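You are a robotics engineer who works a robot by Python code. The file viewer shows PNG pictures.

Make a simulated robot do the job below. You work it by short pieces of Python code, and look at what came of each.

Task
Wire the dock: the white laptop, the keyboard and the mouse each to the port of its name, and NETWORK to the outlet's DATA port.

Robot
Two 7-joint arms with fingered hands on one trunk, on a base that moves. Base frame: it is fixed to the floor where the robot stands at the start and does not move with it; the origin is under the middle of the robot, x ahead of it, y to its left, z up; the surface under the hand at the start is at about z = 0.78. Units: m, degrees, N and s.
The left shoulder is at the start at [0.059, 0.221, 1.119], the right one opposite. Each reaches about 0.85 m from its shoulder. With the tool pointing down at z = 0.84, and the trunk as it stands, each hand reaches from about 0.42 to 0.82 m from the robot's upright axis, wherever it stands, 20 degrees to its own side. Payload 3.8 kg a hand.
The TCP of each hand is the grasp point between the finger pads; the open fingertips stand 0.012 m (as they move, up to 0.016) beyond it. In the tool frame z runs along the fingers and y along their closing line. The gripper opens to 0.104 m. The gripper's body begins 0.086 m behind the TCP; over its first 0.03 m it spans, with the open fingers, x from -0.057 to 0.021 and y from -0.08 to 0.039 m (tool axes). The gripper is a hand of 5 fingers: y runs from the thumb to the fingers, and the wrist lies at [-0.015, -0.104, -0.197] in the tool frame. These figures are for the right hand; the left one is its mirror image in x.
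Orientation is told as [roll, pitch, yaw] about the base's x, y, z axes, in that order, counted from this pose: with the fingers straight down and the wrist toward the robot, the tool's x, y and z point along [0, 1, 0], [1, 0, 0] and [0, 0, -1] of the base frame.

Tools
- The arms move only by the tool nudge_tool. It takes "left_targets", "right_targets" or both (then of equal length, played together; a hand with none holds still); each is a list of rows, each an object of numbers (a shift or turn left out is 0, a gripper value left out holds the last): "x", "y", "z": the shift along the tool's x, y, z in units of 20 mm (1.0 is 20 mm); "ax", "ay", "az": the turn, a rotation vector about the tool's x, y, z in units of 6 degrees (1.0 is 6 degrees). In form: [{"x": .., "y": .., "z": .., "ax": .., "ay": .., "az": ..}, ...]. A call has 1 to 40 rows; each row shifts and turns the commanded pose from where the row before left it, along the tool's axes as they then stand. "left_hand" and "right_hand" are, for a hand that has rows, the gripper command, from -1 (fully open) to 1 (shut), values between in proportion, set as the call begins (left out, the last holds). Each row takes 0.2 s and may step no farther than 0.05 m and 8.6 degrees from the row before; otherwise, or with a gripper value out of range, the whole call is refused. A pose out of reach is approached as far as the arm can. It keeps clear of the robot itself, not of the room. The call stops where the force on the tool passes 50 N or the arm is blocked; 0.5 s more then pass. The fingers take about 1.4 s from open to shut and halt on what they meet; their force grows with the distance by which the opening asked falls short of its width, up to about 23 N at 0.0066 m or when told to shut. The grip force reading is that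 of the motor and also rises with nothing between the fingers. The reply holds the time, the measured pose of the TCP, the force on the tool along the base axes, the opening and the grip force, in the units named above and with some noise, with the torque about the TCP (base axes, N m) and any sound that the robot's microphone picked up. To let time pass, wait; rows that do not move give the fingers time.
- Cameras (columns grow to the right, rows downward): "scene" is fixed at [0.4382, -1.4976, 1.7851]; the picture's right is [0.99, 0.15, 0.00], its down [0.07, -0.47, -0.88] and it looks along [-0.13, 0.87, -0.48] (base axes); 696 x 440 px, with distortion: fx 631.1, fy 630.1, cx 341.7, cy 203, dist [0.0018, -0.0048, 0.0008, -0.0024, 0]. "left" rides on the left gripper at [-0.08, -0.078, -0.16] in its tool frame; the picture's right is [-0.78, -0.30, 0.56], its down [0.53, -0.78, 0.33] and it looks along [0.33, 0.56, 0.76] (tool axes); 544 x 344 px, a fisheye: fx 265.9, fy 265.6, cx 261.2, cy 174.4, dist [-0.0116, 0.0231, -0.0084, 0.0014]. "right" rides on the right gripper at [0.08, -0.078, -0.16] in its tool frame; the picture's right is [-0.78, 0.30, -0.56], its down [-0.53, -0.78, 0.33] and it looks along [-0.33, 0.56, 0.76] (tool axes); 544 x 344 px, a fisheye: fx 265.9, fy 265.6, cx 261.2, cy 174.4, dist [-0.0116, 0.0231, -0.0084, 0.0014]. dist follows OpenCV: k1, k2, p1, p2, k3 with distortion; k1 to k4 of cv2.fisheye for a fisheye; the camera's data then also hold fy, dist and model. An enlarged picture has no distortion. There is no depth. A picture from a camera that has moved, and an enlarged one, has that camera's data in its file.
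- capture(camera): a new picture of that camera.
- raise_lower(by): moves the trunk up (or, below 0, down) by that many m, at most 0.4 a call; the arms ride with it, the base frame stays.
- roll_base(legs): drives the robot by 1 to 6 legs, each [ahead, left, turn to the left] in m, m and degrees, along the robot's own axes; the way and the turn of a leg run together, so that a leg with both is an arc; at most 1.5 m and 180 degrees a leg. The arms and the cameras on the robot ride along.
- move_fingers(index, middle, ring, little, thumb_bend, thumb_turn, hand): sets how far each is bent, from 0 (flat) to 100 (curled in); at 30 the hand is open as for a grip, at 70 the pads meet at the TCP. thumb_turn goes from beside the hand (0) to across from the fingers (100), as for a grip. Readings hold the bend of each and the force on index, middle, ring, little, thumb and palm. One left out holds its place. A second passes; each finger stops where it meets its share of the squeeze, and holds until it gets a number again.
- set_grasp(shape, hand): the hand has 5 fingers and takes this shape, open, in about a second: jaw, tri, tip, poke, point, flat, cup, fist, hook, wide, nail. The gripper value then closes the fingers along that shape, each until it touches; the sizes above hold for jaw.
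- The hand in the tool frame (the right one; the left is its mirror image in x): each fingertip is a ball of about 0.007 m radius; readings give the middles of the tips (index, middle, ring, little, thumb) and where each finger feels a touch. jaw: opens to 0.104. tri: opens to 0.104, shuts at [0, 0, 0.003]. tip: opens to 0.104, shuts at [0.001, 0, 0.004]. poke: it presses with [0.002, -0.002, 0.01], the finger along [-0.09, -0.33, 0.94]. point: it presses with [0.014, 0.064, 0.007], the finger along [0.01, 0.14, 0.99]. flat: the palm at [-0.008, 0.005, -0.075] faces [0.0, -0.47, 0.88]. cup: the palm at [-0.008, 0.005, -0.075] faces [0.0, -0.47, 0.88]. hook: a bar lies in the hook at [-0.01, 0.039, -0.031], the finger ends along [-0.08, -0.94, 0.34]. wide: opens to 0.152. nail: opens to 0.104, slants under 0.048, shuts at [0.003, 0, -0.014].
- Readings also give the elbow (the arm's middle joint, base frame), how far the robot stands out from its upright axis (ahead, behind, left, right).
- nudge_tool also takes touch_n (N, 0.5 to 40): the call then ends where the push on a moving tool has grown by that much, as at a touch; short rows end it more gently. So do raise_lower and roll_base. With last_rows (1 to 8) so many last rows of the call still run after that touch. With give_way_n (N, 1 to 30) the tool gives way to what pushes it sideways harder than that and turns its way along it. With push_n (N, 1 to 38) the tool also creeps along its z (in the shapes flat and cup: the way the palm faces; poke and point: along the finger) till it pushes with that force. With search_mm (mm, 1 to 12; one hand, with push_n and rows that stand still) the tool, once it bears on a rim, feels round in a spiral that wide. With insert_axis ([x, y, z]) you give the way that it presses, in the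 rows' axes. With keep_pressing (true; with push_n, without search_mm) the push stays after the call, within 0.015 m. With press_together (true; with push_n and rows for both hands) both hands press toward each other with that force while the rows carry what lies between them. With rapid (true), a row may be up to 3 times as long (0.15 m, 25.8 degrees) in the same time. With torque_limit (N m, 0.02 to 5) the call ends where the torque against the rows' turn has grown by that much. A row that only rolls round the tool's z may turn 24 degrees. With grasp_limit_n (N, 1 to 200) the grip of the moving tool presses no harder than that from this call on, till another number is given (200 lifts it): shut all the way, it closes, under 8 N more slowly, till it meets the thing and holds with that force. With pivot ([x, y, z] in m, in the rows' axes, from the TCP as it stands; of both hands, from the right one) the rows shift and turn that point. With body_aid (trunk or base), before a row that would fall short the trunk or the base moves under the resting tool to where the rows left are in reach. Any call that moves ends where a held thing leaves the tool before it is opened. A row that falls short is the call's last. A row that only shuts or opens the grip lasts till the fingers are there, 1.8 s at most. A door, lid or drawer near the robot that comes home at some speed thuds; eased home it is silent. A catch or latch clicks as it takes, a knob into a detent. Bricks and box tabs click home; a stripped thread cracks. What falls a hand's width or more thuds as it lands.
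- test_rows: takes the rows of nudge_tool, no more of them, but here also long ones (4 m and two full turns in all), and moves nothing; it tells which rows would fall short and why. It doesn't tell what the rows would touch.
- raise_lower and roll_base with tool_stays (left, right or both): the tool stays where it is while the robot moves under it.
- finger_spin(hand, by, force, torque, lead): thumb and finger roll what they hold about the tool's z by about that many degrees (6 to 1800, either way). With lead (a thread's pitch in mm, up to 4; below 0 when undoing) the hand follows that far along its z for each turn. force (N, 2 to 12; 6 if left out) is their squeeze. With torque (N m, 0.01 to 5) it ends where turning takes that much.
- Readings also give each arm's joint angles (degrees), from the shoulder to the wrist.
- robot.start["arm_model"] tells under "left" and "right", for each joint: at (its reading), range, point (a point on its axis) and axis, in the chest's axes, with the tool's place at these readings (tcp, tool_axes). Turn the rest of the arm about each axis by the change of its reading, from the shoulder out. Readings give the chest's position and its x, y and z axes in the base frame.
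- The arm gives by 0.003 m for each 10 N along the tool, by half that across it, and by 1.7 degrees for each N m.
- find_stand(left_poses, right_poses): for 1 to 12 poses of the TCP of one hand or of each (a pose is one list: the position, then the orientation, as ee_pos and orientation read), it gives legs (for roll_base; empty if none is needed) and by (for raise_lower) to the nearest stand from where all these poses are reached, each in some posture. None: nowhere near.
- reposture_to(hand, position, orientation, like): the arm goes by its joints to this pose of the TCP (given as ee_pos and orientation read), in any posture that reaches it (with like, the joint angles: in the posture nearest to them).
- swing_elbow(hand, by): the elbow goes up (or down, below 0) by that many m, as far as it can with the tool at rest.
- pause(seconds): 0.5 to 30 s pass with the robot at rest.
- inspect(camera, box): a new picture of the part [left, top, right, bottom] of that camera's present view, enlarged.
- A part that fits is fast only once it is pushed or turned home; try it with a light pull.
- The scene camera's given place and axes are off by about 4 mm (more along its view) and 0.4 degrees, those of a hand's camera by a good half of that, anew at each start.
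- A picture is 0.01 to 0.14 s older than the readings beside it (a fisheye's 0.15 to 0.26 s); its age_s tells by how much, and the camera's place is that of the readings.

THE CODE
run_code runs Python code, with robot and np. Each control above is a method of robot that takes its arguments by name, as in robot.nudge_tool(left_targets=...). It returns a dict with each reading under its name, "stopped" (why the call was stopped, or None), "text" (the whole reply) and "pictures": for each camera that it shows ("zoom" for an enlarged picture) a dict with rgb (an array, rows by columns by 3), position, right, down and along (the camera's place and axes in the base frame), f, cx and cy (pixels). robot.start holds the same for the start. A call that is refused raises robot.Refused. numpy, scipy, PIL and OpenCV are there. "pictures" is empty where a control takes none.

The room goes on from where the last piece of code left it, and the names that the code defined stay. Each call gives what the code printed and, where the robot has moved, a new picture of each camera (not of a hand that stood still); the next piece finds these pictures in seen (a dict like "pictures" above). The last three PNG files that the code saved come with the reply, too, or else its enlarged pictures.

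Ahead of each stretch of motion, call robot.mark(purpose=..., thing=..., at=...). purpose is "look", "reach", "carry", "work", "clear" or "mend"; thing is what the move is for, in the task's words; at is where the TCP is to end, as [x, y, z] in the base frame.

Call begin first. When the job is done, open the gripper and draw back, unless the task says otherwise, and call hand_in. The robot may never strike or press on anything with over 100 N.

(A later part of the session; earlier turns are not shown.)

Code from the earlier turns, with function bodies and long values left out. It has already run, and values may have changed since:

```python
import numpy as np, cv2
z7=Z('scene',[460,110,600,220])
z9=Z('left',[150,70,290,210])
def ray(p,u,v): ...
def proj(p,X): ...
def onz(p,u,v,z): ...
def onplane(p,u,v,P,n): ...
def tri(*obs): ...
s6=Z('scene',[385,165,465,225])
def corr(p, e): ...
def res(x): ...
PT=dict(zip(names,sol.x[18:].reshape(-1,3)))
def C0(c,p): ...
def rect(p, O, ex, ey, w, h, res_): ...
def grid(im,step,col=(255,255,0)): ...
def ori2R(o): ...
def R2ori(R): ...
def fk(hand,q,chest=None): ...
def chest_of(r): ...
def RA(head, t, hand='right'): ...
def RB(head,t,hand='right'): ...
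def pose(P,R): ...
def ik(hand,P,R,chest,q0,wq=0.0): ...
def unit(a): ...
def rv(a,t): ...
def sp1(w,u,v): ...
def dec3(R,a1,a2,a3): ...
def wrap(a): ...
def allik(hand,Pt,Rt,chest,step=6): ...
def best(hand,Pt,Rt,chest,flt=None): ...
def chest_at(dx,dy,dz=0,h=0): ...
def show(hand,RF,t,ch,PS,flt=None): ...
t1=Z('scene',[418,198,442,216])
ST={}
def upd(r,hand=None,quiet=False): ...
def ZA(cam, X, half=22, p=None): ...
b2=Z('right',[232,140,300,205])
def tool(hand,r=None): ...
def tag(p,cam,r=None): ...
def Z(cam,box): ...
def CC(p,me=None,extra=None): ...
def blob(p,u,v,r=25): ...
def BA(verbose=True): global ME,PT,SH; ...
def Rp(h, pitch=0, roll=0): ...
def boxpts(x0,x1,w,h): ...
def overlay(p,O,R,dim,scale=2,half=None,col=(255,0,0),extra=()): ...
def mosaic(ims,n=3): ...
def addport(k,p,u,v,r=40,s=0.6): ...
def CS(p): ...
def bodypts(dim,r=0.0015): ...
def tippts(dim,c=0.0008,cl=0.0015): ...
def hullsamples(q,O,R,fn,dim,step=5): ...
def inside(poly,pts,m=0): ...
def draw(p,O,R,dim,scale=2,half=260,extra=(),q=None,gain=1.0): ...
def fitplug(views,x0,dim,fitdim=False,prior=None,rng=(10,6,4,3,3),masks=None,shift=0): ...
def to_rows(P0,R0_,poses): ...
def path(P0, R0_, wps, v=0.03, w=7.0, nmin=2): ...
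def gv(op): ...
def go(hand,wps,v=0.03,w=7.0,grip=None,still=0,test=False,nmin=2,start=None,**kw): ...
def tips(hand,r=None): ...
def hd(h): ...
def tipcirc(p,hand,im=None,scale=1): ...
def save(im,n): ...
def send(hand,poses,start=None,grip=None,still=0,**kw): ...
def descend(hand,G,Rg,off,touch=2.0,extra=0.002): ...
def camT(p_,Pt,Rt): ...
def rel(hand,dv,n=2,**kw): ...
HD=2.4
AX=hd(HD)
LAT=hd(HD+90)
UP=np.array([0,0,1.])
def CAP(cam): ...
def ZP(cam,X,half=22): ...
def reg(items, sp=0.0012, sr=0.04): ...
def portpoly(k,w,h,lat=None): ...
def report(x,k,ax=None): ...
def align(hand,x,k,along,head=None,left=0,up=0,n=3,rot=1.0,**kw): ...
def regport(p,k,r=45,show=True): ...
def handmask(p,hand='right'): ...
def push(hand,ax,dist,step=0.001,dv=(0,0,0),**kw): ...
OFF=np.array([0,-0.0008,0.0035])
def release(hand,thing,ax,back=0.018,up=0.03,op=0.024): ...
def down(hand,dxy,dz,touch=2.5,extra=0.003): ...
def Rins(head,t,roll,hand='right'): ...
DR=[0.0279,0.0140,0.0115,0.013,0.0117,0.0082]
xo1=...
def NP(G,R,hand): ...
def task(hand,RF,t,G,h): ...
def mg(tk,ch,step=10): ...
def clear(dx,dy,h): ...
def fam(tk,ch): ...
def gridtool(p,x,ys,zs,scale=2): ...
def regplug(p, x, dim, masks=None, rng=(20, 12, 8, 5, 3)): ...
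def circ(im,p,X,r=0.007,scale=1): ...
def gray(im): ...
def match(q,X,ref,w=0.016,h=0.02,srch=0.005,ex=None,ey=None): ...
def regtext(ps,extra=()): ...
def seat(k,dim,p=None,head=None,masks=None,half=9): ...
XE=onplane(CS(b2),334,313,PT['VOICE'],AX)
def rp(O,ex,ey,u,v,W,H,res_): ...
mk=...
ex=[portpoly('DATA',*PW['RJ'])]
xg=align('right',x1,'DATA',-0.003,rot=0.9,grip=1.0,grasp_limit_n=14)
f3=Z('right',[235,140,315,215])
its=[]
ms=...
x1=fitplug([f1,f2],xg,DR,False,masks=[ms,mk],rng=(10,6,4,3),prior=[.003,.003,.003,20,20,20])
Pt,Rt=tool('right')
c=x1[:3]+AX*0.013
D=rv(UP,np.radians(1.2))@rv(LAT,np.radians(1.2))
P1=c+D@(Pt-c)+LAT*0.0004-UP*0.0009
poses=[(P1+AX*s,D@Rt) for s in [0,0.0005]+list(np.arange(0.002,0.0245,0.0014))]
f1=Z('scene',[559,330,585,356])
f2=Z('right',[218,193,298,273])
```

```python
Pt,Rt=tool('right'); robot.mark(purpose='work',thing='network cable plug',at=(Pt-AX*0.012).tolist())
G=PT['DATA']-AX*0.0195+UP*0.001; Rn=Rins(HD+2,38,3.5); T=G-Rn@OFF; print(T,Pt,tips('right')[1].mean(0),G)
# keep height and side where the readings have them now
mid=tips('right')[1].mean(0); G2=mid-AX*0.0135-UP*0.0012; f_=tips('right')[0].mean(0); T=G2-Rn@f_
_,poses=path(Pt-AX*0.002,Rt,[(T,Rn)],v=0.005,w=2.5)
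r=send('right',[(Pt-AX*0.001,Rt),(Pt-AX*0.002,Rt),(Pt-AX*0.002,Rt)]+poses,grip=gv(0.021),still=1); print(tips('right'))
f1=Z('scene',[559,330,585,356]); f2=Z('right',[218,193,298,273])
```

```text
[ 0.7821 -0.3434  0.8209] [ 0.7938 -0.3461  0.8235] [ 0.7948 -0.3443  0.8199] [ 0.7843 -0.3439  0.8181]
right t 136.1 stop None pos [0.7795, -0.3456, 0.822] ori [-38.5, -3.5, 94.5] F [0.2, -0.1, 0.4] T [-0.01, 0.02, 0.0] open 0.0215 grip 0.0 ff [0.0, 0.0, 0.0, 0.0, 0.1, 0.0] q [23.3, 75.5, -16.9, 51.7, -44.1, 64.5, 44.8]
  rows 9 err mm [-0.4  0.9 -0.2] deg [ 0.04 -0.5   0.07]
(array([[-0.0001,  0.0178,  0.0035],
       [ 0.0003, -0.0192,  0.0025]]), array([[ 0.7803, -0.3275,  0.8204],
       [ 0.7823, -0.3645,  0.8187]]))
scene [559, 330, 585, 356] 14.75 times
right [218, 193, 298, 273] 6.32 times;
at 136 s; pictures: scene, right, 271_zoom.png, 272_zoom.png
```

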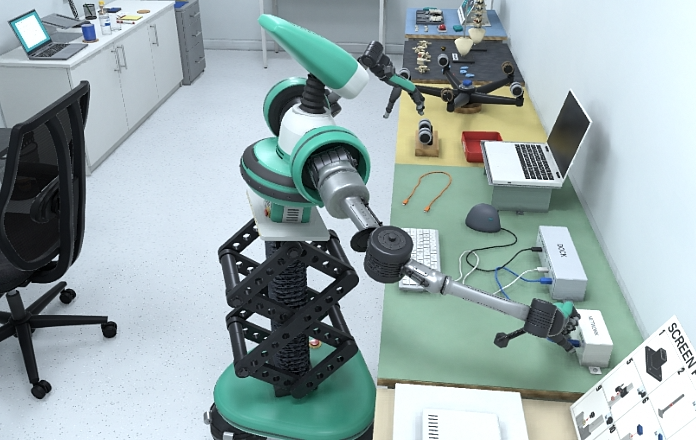

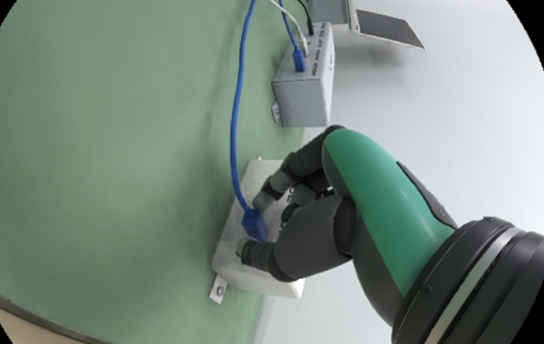

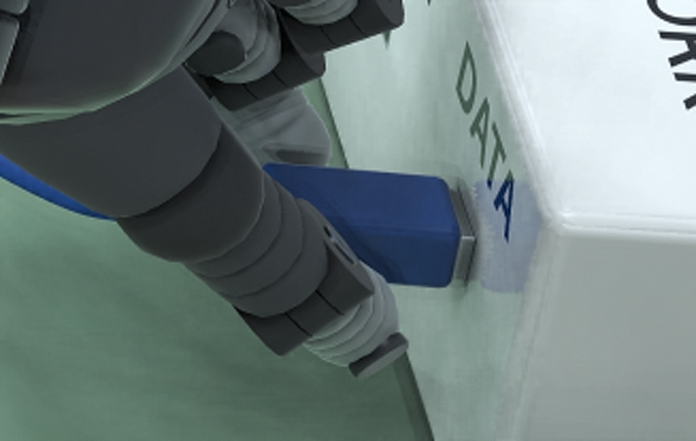

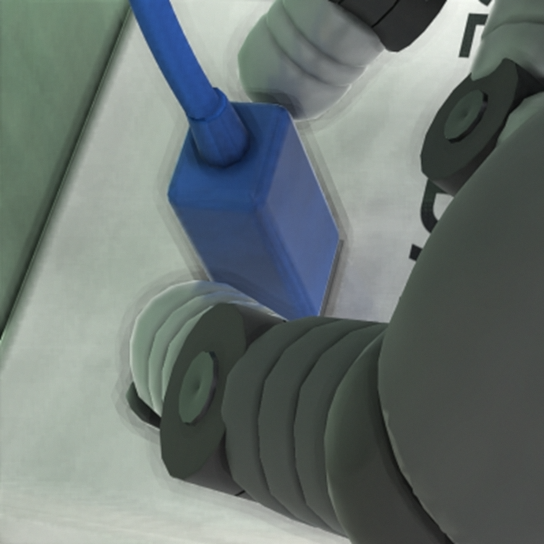

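```python
r=rel('right',LAT*0.0025-UP*0.0008,2,grip=1.0,grasp_limit_n=18,still=3)
r=push('right',AX,0.012,0.001,touch_n=16,still=2)
f1=Z('scene',[559,330,585,356]); f2=Z('right',[218,193,298,273])
```

```text
right t 138.2 stop None pos [0.7787, -0.3437, 0.8215] ori [-38.5, -3.3, 94.5] F [0.1, -1.5, -0.5] T [0.0, -0.01, -0.01] open 0.0101 grip 18.0 ff [15.2, 0.0, 0.0, 0.0, 17.0, 0.0] q [22.9, 75.7, -16.9, 52.4, -44.0, 63.8, 45.2]
  rows 5 err mm [-0.7 -0.6  0.3] deg [-0.2  -0.02 -0.  ]
   ['right_mean force: [0.58, -0.56, 0.28]', 'right_touch: [[0.0008, 0.0065, 0.0029], -, -, -, [-0.0001, -0.0067, 0.0036]]']
right t 141.1 stop stopped in row 12 (right hand): the force on the tool changed by as much as was asked; the commanded pose now lies on the row's line, as far along as the tool got pos [0.7837, -0.3425, 0.8222] ori [-37.8, -3.4, 94.8] F [-6.0, -2.7, 0.1] T [0.06, 0.03, -0.03] open 0.0107 grip 18.4 ff [16.6, 0.0, 0.1, 0.1, 18.7, 0.0] q [28.3, 73.8, -18.9, 49.5, -47.6, 66.3, 45.9]
  rows 14 err mm [-7.   0.7  0.7] deg [0.04 0.7  0.34]
   ['heard: snap', "stopped in row 12 (right hand): the force on the tool changed by as much as was asked; the commanded pose now lies on the row's line, as far along as the tool got", 'right_touch: [[0.003, 0.0065, 0.0042], -, -, -, [0.0002, -0.0069, 0.0029]]']
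  moved 5.0 tips [0.0026, 0.0108, 0.0045] [0.0019, -0.0123, 0.0019]
scene [559, 330, 585, 356] 14.75 times
right [218, 193, 298, 273] 6.32 times;
at 141 s; pictures: scene, right, 276_zoom.png, 277_zoom.png
```

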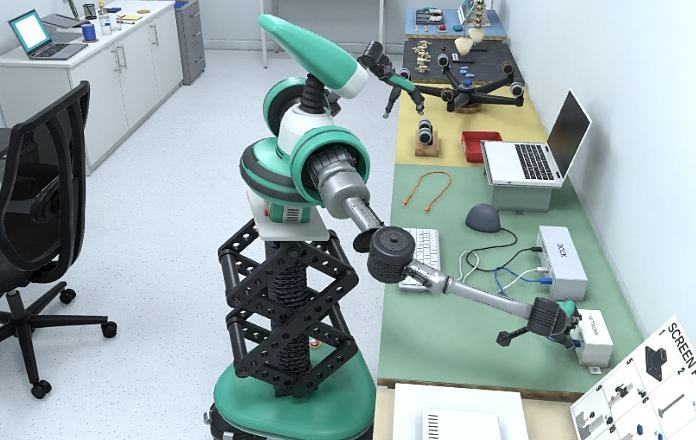

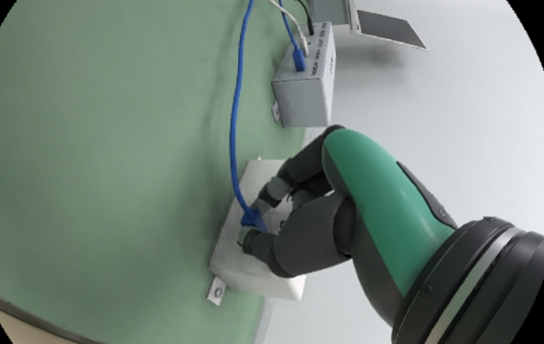

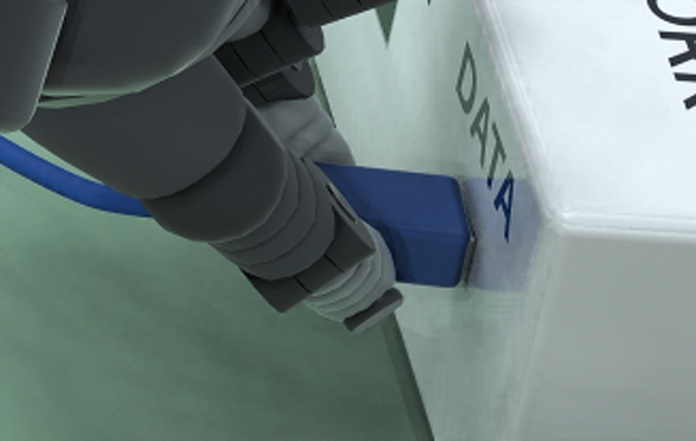

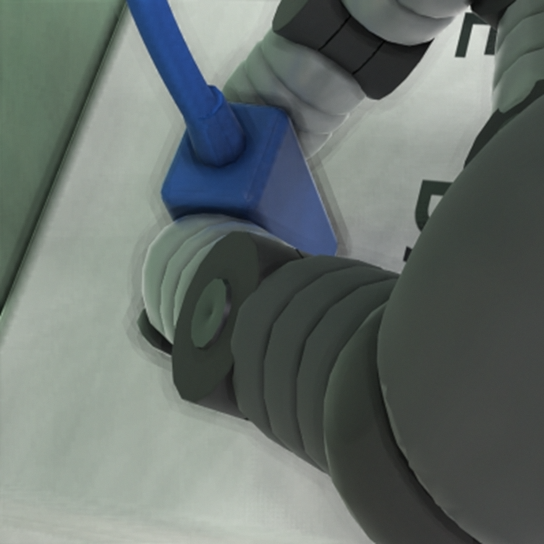

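```python
r=push('right',-AX,0.0056,0.002,dv=-LAT*0.001,still=3)
f1=Z('scene',[559,330,585,356])
ms=[[(0,0),(330,0),(315,165),(370,215),(395,245),(405,300),(330,340),(0,340)]]
save(seat('DATA',DR,f1,masks=ms),'seat.png')
```

```text
right t 142.3 stop None pos [0.7815, -0.3422, 0.8234] ori [-38.5, -3.5, 94.0] F [4.6, -1.9, -0.1] T [0.06, -0.02, -0.13] open 0.0105 grip 18.1 ff [15.0, 0.0, 0.1, 0.1, 16.8, 0.0] q [23.0, 75.8, -16.9, 52.4, -43.9, 63.5, 45.4]
  rows 6 err mm [3.4 1.5 1.2] deg [ 0.15 -0.69 -0.84]
   ['right_mean force: [5.26, -2.01, -0.08]', 'right_touch: [[0.0031, 0.0074, 0.0028], -, -, -, [0.0003, -0.0067, 0.0033]]']
  moved 2.2 tips [0.0034, 0.0112, 0.004] [-0.0002, -0.012, 0.0017]
scene [559, 330, 585, 356] 14.75 times
fit [ 0.8035 -0.3431  0.8174] [ 2.  -0.1 -0.4] [27.9 14.  11.5  1.6  4.   2. ] med px 0.27 n 75 shift [[0.0, -0.0]]
DATA gap mm 0.33
at 142 s; pictures: scene, v048_seat.png
```

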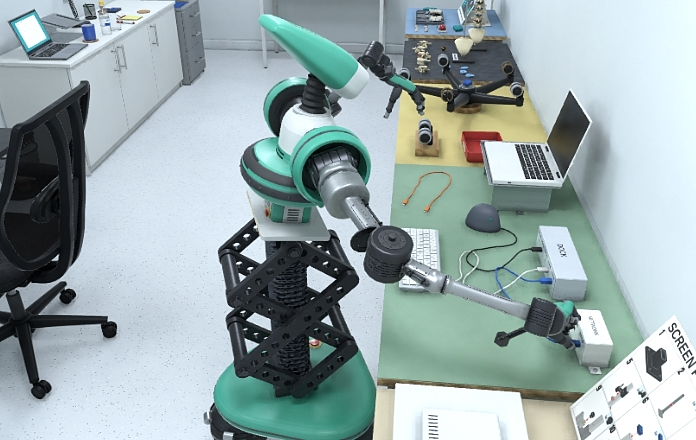

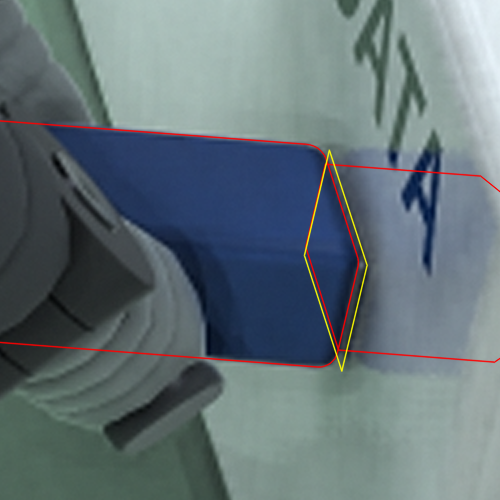

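```python
Pt,Rt=tool('right'); T=Pt-AX*0.04+UP*0.055; robot.mark(purpose='clear',thing='network cable plug',at=T.tolist())
_,poses=path(Pt+AX*0.002,Rt,[(Pt-AX*0.008+UP*0.018,Rt),(T,RA(2.4,40))],v=0.018)
r=send('right',[(Pt+AX*0.002,Rt)]*2+poses,grip=gv(0.026))
l1=ZP('scene',PT['lport'],14); pr=CAP('right'); print(proj(CC(pr),PT['lport']))
l2=ZP('right',PT['lport'],20); l3=Z('left',[392,172,446,246]); l4=ZP('scene',[0.405,0.30,0.782],22); l5=ZP('left',PT['lport'],25)
save(mosaic([l1['rgb'],l2['rgb']]),'a.png'); save(mosaic([l3['rgb'],l4['rgb'],l5['rgb']]),'b.png')
```

```text
right t 144.4 stop None pos [0.7395, -0.3455, 0.8766] ori [-39.7, 0.0, 92.5] F [0.6, -0.2, 0.2] T [-0.04, 0.01, 0.0] open 0.0261 grip 0.0 ff [0.0, 0.1, 0.0, 0.0, 0.1, 0.1] q [10.3, 108.5, -40.6, 75.6, 7.3, 48.2, 25.6]
  rows 8 err mm [-2.  -1.6 -1.8] deg [-0.01  0.3   0.1 ]
scene [495, 168, 523, 196] 14.75 times
[[342.0102 -14.8187]]
right [322, 0, 362, 5] 7.63 times;
left [392, 172, 446, 246] 5.93 times;
scene [393, 184, 437, 228] 10.00 times
left [355, 8, 405, 58] 6.18 times;
at 144 s; pictures: scene, right, v049_a.png, v050_b.png
```

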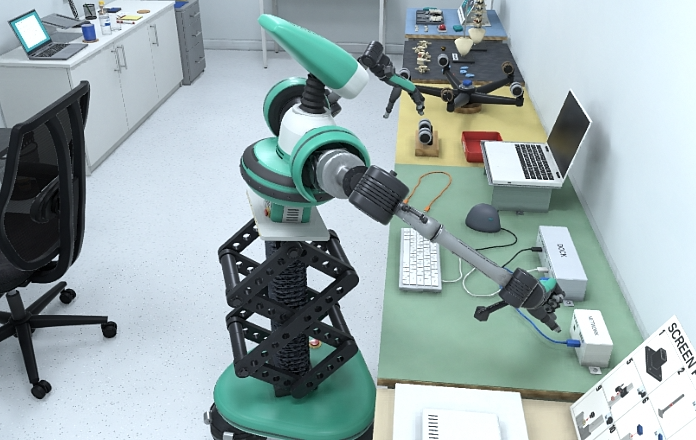

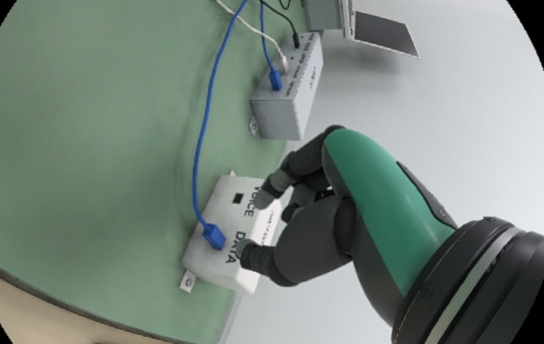

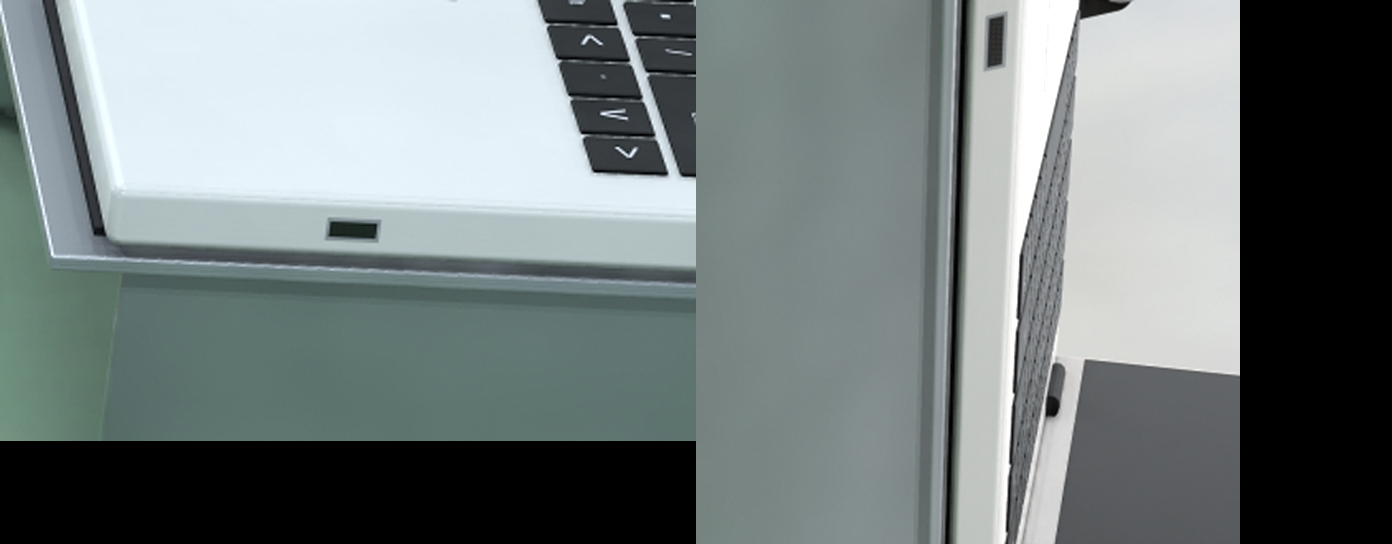

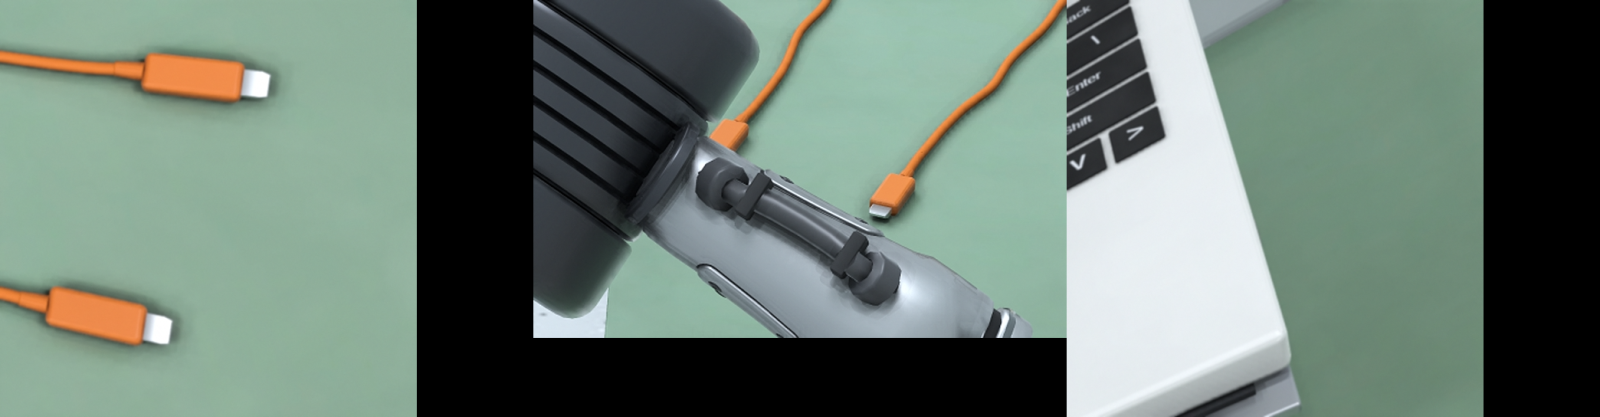

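```python
a_=blob(l1,353,229,34); b_=blob(l2,300,41,34); print(a_,b_)
l6=Z('right',[262,20,330,100]); 
reg([regport(l6,'PHONE',12)])
print(tri((CC(l1),*a_),(CS(l2),*b_),(CS(z9),374,239)),tri((CC(l1),*a_),(CS(l2),*b_)),PT['lport'])
PT['lport']=tri((CC(l1),*a_),(CS(l2),*b_),(CS(z9),374,239))[0]
for u,v in ((353,203),(353,252),(353,268),(120,195),(690,212)): print(onplane(CC(l1),u,v,PT['lport'],LAT)-PT['lport'])
e1_,e2_=onz(CC(l5),163,0,0.9),onz(CC(l5),283,420,0.9); print(e1_,e2_,np.degrees(np.arctan2(*(e1_-e2_)[1::-1])))
e1_,e2_=onz(CC(z7),200,281,0.902),onz(CC(z7),472,292,0.902); print(e1_,e2_,np.degrees(np.arctan2(*(e2_-e1_)[1::-1])))
DC=[0.0244,0.0119,0.0066,0.0071,0.0082,0.0025]
xo1=fitplug([l3,t1],np.r_[xo1[:3],-107,0,0],DC,False,shift=3,rng=(15,10,6,4,3),prior=[.003,.003,.0002,5,.5,.5])
xo2=fitplug([l3,s6],np.r_[0.3675,0.314,0.7818,-107,0,0],DC,False,shift=3,rng=(15,10,6,4,3),prior=[.003,.003,.0002,5,.5,.5])
save(mosaic([draw(p_,x[:3],Rp(*x[3:6]),DC,2,180) for x,ps in ((xo1,(l3,t1)),(xo2,(l3,s6))) for p_ in ps],4),'ov.png')
print(tool('left')[0],ST['left_orientation'],ST['left_joint angles'])
```

```text
(np.float64(352.37922603162986), np.float64(229.64754645916116)) (np.float64(299.0727355488355), np.float64(40.85414258798942))
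right [262, 20, 330, 100] 5.27 times;
PHONE pred 298 147 seen 299.7 142.9
reg [ 1.07 -0.49 -0.47] [-0.01 -0.   -0.01] [-0.1  0.2]
(array([0.6883, 0.2897, 0.8963]), [0.1, 0.3, 0.3]) (array([0.6883, 0.289 , 0.8966]), [0.0, 0.0]) [0.6882 0.2898 0.8961]
[-0.0005 -0.      0.0061]
[ 0.0009  0.     -0.0053]
[ 0.0014  0.0001 -0.009 ]
[-0.0482 -0.002   0.0054]
[0.0679 0.0028 0.0078]
[0.7994 0.293  0.9   ] [0.645  0.2885 0.9   ] 1.6816099729763325
[0.6388 0.288  0.902 ] [0.8437 0.2999 0.902 ] 3.327153799945999
fit [0.4398 0.2779 0.7819] [-107.     0.1    0. ] [24.4 11.9  6.6  7.1  8.2  2.5] med px 0.27 n 129 shift [[-0.9, -0.5], [-0.9, 2.0]]
fit [0.3682 0.3157 0.7818] [-107.1    0.     0. ] [24.4 11.9  6.6  7.1  8.2  2.5] med px 0.24 n 107 shift [[-0.4, -0.6], [-1.4, 0.3]]
[0.3497 0.4107 1.0597] [0.0, 0.0, 24.0] [57.8, 55.1, -12.8, 136.5, 65.2, -114.3, 48.4]
at 144 s; pictures: v051_ov.png
```

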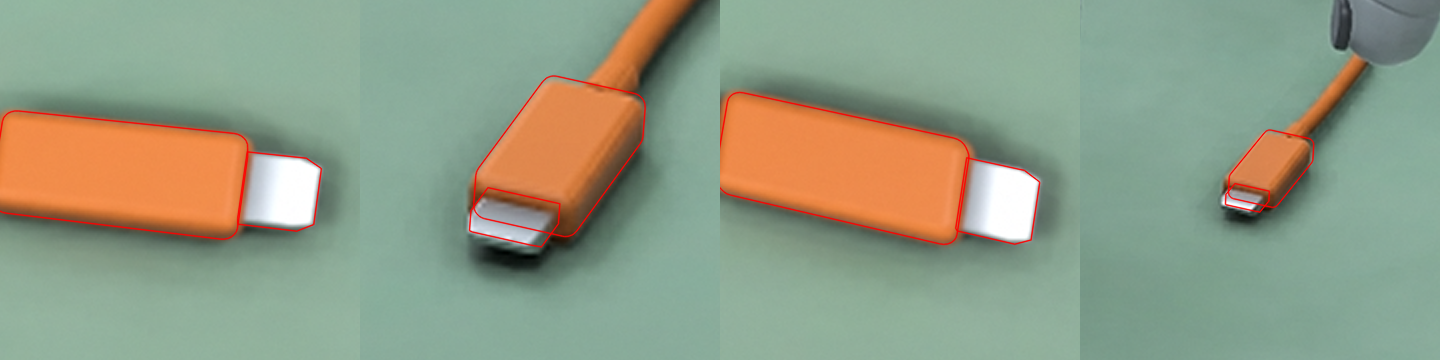

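```python
save(np.vstack([grid(rect(q,PT['lport']+AX*0.04,AX,UP,0.19,0.03,0.000125),40) for q in (CC(l1),CS(l2),CC(z7))]),'face.png')
NOFFL=np.array([-0.0025,-0.001,-0.0098])
Rg=rv(hd(-107),np.radians(2.0))@RA(-107,0,'left'); print(R2ori(Rg),Rg[:,1])
G=xo1[:3]-0.0155*hd(-107); T=G-Rg@NOFFL; print(G,T)
fam(('left',T,Rg),chest_of(ST)); fam(task('left',RA,0,PT['lport']-0.016*LAT,92.4),chest_of(ST))
wps=[(np.array([0.43,0.36,0.98]),ori2R([0,0,-40])),(np.array([0.45,0.31,0.90]),ori2R([0,0,-115])),(T+[0,0,0.06],ori2R([0,0,-175])),(T+[0,0,0.018],Rg)]
go('left',wps,v=0.03,w=7.5,test=True);
```

```text
[  0.   2. 163.] [-0.9557  0.2922 -0.0349]
[0.4444 0.2927 0.7819] [0.443  0.2905 0.7721]
    21 [ 104.   11. -122.   76.  -66.   94.   18.] [0.28 0.4  1.13]
    12 [  97.   14. -111.   76.  105. -101. -160.] [0.27 0.41 1.09]
    32 [ 110.   10. -115.   64.  -94.   43. -140.] [0.28 0.4  1.16]
    36 [ 97.  13. -92.  64.  68. -55.  37.] [0.28 0.41 1.11]
32 every row is in reach
left fingertips at the last pose, as now bent (base frame): [[0.389, 0.313, 0.785], [0.383, 0.297, 0.784], [0.377, 0.281, 0.788], [0.375, 0.266, 0.807], [0.499, 0.273, 0.79]]
at 144 s; pictures: scene, v052_face.png
```

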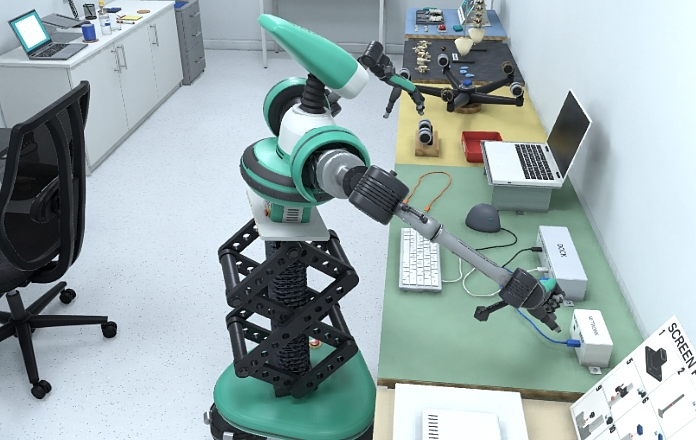

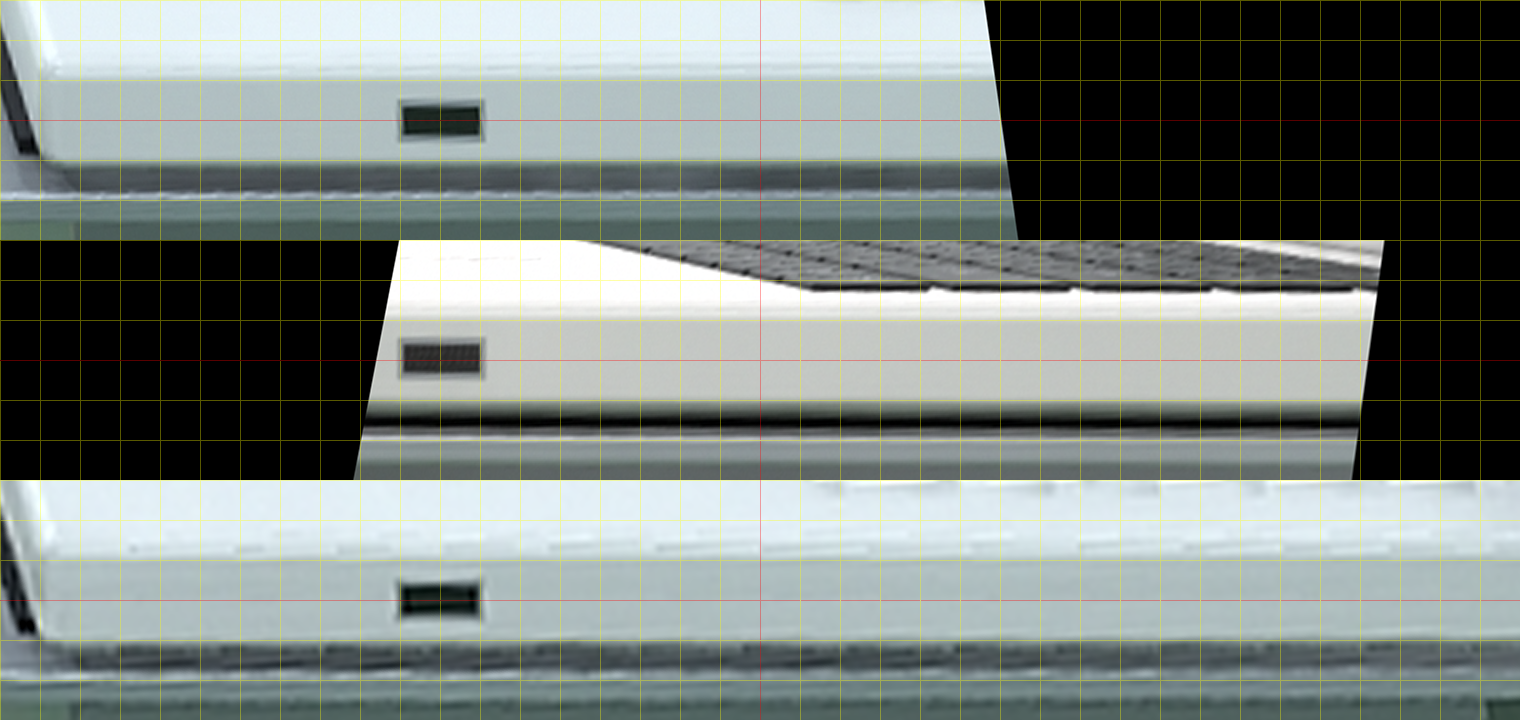

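```python
Rg=rv(hd(-107),np.radians(-1.5))@RA(-107,0,'left'); T=G-Rg@NOFFL; wps[-1]=(T+[0,0,0.018],Rg)
robot.mark(purpose='reach',thing='laptop cable plug',at=T.tolist())
r=upd(robot.set_grasp(shape='nail',hand='left'),'left')
r=go('left',wps,v=0.03,w=7.5,grip=gv(0.022),still=1); print(tips('left'),ST['left_elbow'])
d1=Z('left',[225,170,320,275]); d2=ZP('scene',G+[0,0,0.012],20)
save(mosaic([tipcirc(p_,'left',draw(p_,xo1[:3],Rp(xo1[3]),DC,1,None,gain=1.3)) for p_ in (d1,d2)]),'ov.png')
```

```text
left t 145.3 stop None pos [0.3495, 0.4105, 1.0599] ori [0.0, 0.0, 24.0] F [-0.2, 0.2, -0.4] T [-0.01, 0.0, -0.03] open 0.1035 grip 0.1 ff [0.0, 0.0, 0.0, 0.0, 0.1, 0.0] q [57.8, 55.1, -12.8, 136.5, 65.2, -114.3, 48.5]
left t 152.1 stop None pos [0.4422, 0.291, 0.7899] ori [0.1, -1.6, 163.0] F [1.3, 0.8, 0.3] T [0.03, 0.02, 0.02] open 0.0225 grip 0.1 ff [0.0, 0.1, 0.0, 0.1, 0.0, 0.1] q [95.7, 13.2, -107.6, 74.1, 104.4, -107.4, -159.8]
  rows 33 err mm [-0.2  0.3 -0.2] deg [-0.07  0.12  0.  ]
   ["left joints allow a turn about the tool's z of: [10.0, -320.0]"]
(array([[-0.003 ,  0.0182, -0.014 ],
       [-0.0018, -0.0191, -0.0151]]), array([[0.4261, 0.2991, 0.8044],
       [0.4614, 0.287 , 0.8045]])) [0.2797, 0.4099, 1.0903]
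left [225, 170, 320, 275] 4.84 times;
scene [407, 185, 447, 225] 10.97 times
at 152 s; pictures: scene, left, v053_ov.png
```

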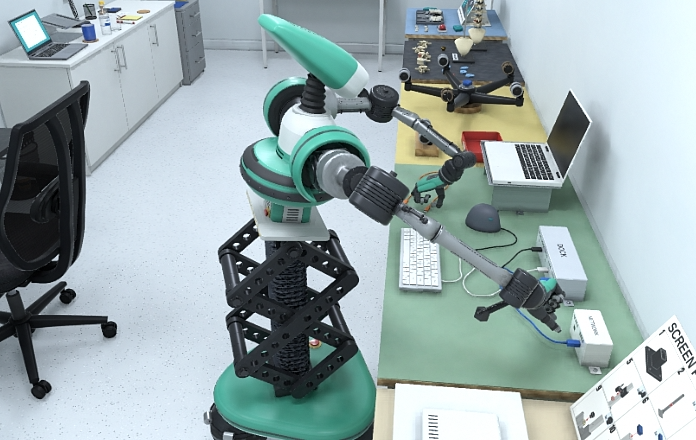

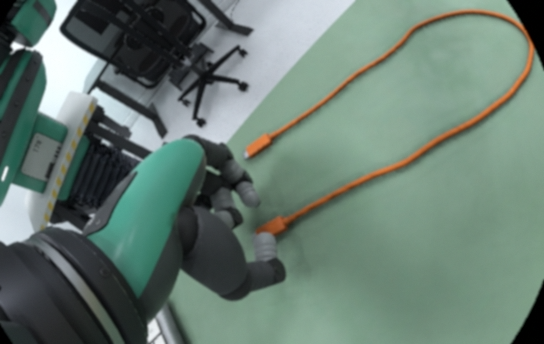

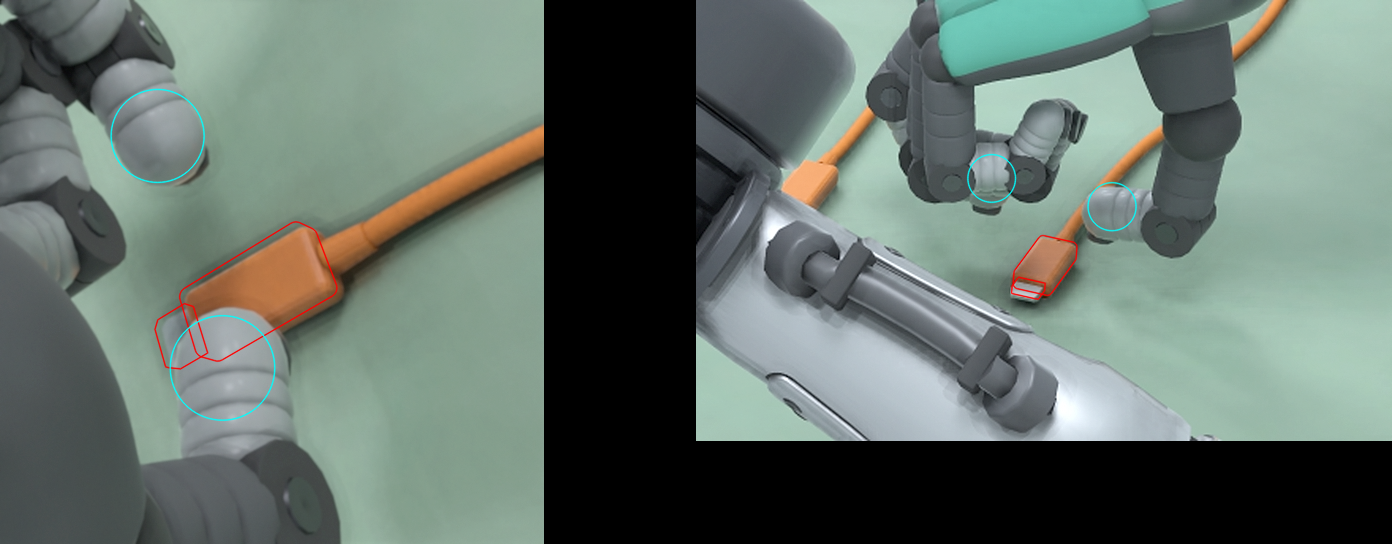

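```python
r=down('left',[0.0005,-0.0003],0.0172,touch=2.5,extra=0.003)
r=send('left',[],still=3,push_n=4); print(tips('left'))
d1=Z('left',[235,175,315,265]); d2=Z('scene',[412,193,442,221])
```

```text
left t 154.8 stop stopped in row 11 (left hand): the force on the tool changed by as much as was asked; the commanded pose now lies on the row's line, as far along as the tool got pos [0.4425, 0.2906, 0.7722] ori [0.1, -1.4, 163.3] F [0.1, -0.2, 1.0] T [0.0, -0.03, -0.01] open 0.0225 grip 0.0 ff [0.1, 0.1, 0.0, 0.1, 1.2, 0.0] q [93.9, 12.3, -108.0, 72.1, 103.0, -106.3, -160.6]
  rows 14 err mm [-0.2 -0.1  3.1] deg [-0.06 -0.19  0.3 ]
   ["stopped in row 11 (left hand): the force on the tool changed by as much as was asked; the commanded pose now lies on the row's line, as far along as the tool got", 'left_touch: [-, -, -, -, [-0.002, -0.019, -0.0059]]']
left t 155.5 stop None pos [0.4421, 0.2905, 0.7723] ori [0.1, -1.4, 163.3] F [0.2, 0.8, 2.8] T [0.02, -0.07, 0.0] open 0.0225 grip 0.0 ff [0.1, 0.0, 0.0, 0.0, 3.4, 0.1] q [93.9, 12.4, -107.9, 72.3, 103.0, -106.3, -160.5]
   ['left_mean force: [0.11, 0.64, 2.49]', 'left_touch: [-, -, -, -, [-0.0004, -0.0193, -0.0068]]']
(array([[-0.003 ,  0.0182, -0.014 ],
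       [-0.0021, -0.0198, -0.0143]]), array([[0.4259, 0.2985, 0.7867],
       [0.462 , 0.2867, 0.7861]]))
left [235, 175, 315, 265] 5.71 times;
scene [412, 193, 442, 221] 14.75 times
at 156 s; pictures: scene, left, 305_zoom.png, 306_zoom.png
```

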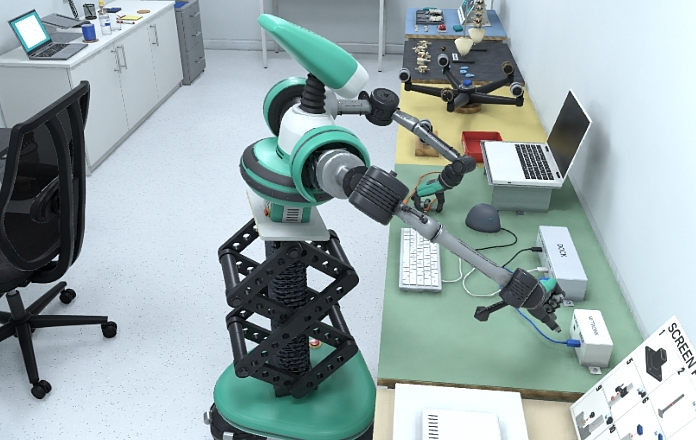

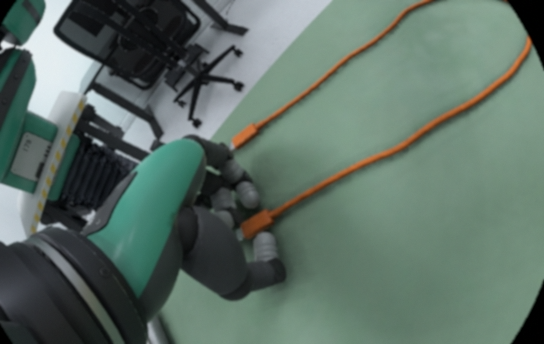

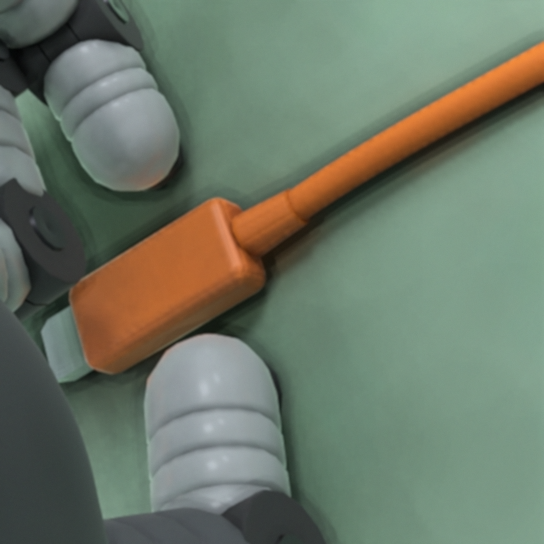

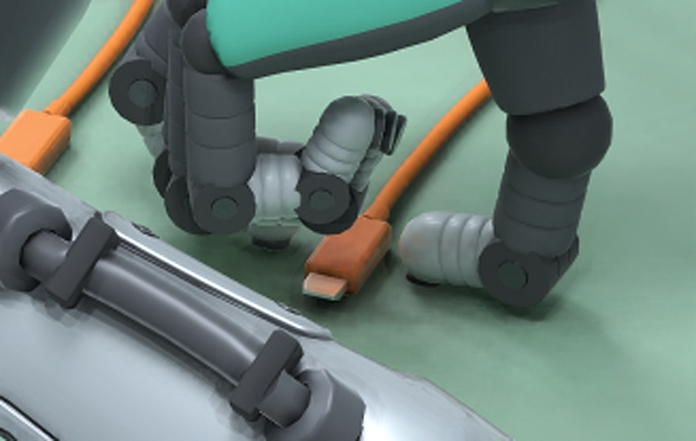

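```python
r=send('left',[],grip=1.0,still=3,grasp_limit_n=5,push_n=4); print(tips('left'))
d1=Z('left',[235,175,315,265]); d2=Z('scene',[412,193,442,221]); save(mosaic([d1['rgb'],d2['rgb']]),'a.png')
```

```text
left t 157.0 stop None pos [0.4426, 0.2899, 0.7713] ori [0.0, -1.6, 163.1] F [0.1, -0.3, 4.2] T [0.01, -0.01, 0.02] open 0.0101 grip 4.8 ff [7.4, 0.0, 0.0, 0.0, 5.5, 0.0] q [93.8, 12.4, -108.0, 72.2, 102.9, -106.3, -160.5]
   ['left_mean force: [0.09, -0.12, 3.67]', 'left_touch: [[-0.0028, 0.0094, -0.0098], -, -, -, [-0.0021, -0.0076, -0.0125]]']
(array([[-0.0039,  0.0106, -0.0145],
       [-0.0031, -0.0122, -0.0162]]), array([[0.434 , 0.2966, 0.7861],
       [0.4556, 0.2892, 0.7872]]))
left [235, 175, 315, 265] 5.71 times;
scene [412, 193, 442, 221] 14.75 times
at 157 s; pictures: scene, left, v054_a.png
```

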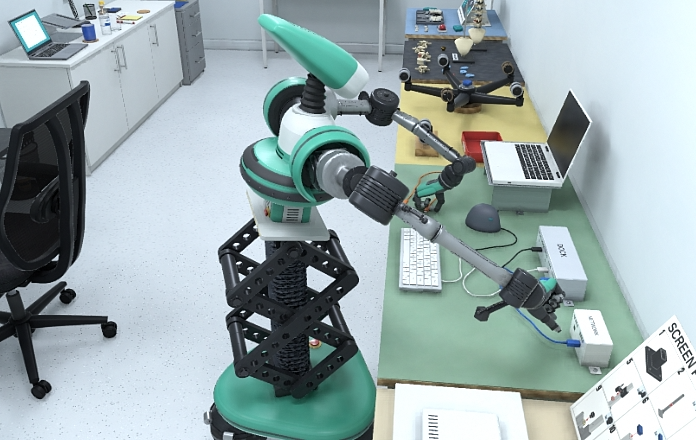

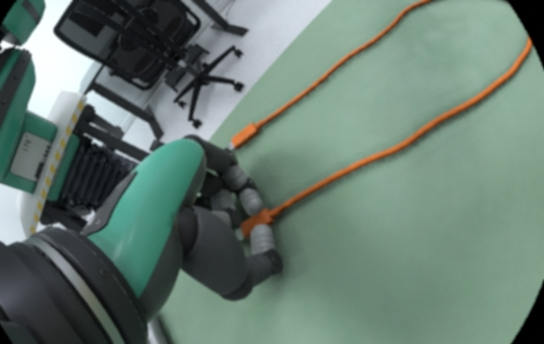

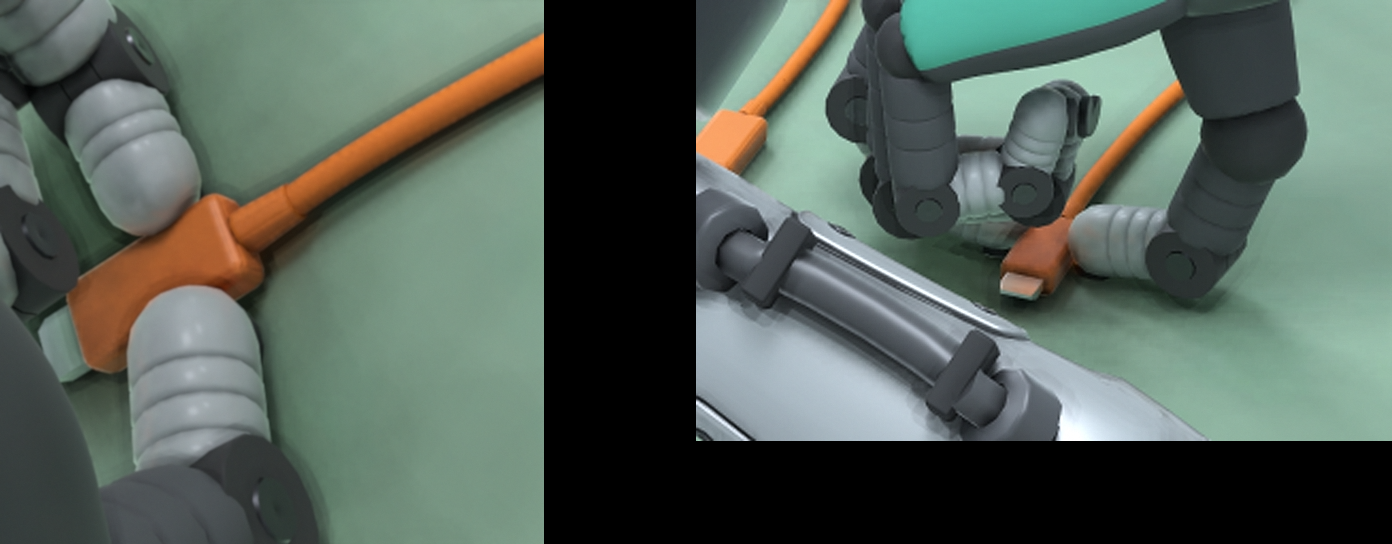

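```python
robot.mark(purpose='carry',thing='laptop cable plug',at=(PT['lport']-0.035*LAT).tolist())
Pt,Rt=tool('left')
r=send('left',[(Pt+UP*z,Rt) for z in (0.003,0.008,0.016,0.024)],still=1); print(tips('left'))
d1=Z('left',[235,175,315,265]); d2=Z('scene',[412,188,442,216]); save(mosaic([d1['rgb'],d2['rgb']]),'a.png')
```

```text
left t 158.2 stop None pos [0.4438, 0.2902, 0.7957] ori [0.1, -1.4, 163.1] F [0.2, -0.2, 0.2] T [-0.04, 0.0, -0.01] open 0.0094 grip 4.8 ff [3.7, 0.0, 0.0, 0.0, 3.9, 0.0] q [95.7, 13.5, -106.2, 74.4, 104.0, -108.5, -159.3]
  rows 5 err mm [1.2 0.3 0.4] deg [-0.15 -0.16  0.  ]
   ['left_touch: [[-0.0029, 0.0057, -0.0118], -, -, -, [-0.0023, -0.0068, -0.0143]]']
(array([[-0.0032,  0.0112, -0.0138],
       [-0.0031, -0.0122, -0.0162]]), array([[0.4343, 0.2964, 0.8098],
       [0.4568, 0.2895, 0.8116]]))
left [235, 175, 315, 265] 5.71 times;
scene [412, 188, 442, 216] 14.75 times
at 158 s; pictures: scene, left, v055_a.png
```

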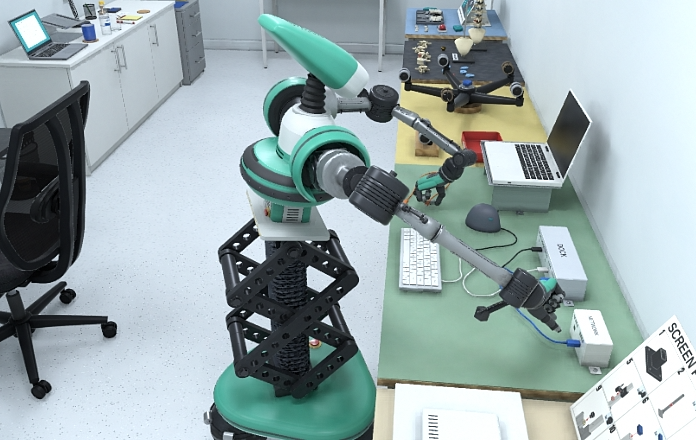

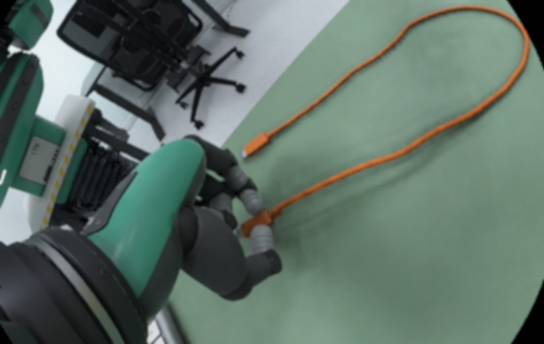

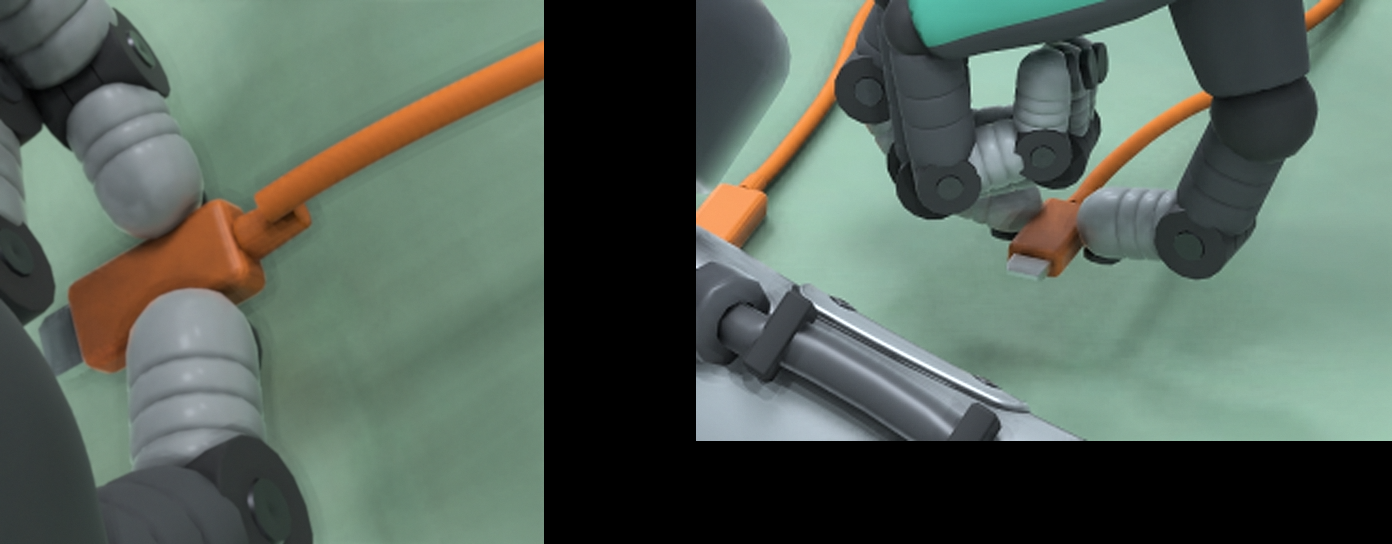

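```python
Pt,Rt=tool('left'); fo=np.array([-0.0031,-0.0005,-0.0105])
def WL(G,h,roll=-1.5): R=rv(hd(h),np.radians(roll))@RA(h,0,'left'); return (np.array(G)-R@fo,R)
GL=PT['lport']-LAT*(0.0165+0.0071+0.013)
wps=[WL([0.462,0.275,0.855],-90),WL([0.53,0.24,0.90],-35),WL([0.615,0.225,0.91],25),WL([0.678,0.235,0.904],75),WL(GL,92.4)]
go('left',wps,v=0.02,w=6.5,test=True)
r=go('left',wps,v=0.02,w=6.5,still=2); print(tips('left'),ST['left_elbow'])
f1=Z('scene',[495,168,523,196]); f2=Z('left',[222,180,302,265]); g4=Z('scene',[390,150,560,260])
```

```text
33 every row is in reach
left fingertips at the last pose, as now bent (base frame): [[0.7, 0.253, 0.9], [0.685, 0.265, 0.943], [0.681, 0.281, 0.95], [0.68, 0.292, 0.955], [0.676, 0.253, 0.901]]
left t 165.6 stop None pos [0.6901, 0.2561, 0.8869] ori [0.0, -1.7, 2.3] F [0.7, 0.3, -0.5] T [0.01, 0.01, 0.02] open 0.0093 grip 5.3 ff [3.8, 0.0, 0.1, 0.0, 3.8, 0.0] q [111.5, 8.7, -116.6, 66.5, 83.0, -41.6, 46.3]
  rows 35 err mm [-0.4 -0.2  1.1] deg [ 0.01 -0.2  -0.1 ]
   ["left joints allow a turn about the tool's z of: [60.0, -70.0]", 'left_touch: [[-0.0009, 0.0049, -0.0107], -, -, -, [-0.0014, -0.007, -0.0134]]']
(array([[-0.0032,  0.0112, -0.0138],
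       [-0.0019, -0.0134, -0.016 ]]), array([[0.701 , 0.2533, 0.901 ],
       [0.6763, 0.2536, 0.9025]])) [0.2839, 0.39, 1.1652]
scene [495, 168, 523, 196] 14.75 times
left [222, 180, 302, 265] 6.06 times;
scene [390, 150, 560, 260] 3.99 times;
at 166 s; pictures: scene, left, 318_zoom.png, 319_zoom.png, 320_zoom.png
```

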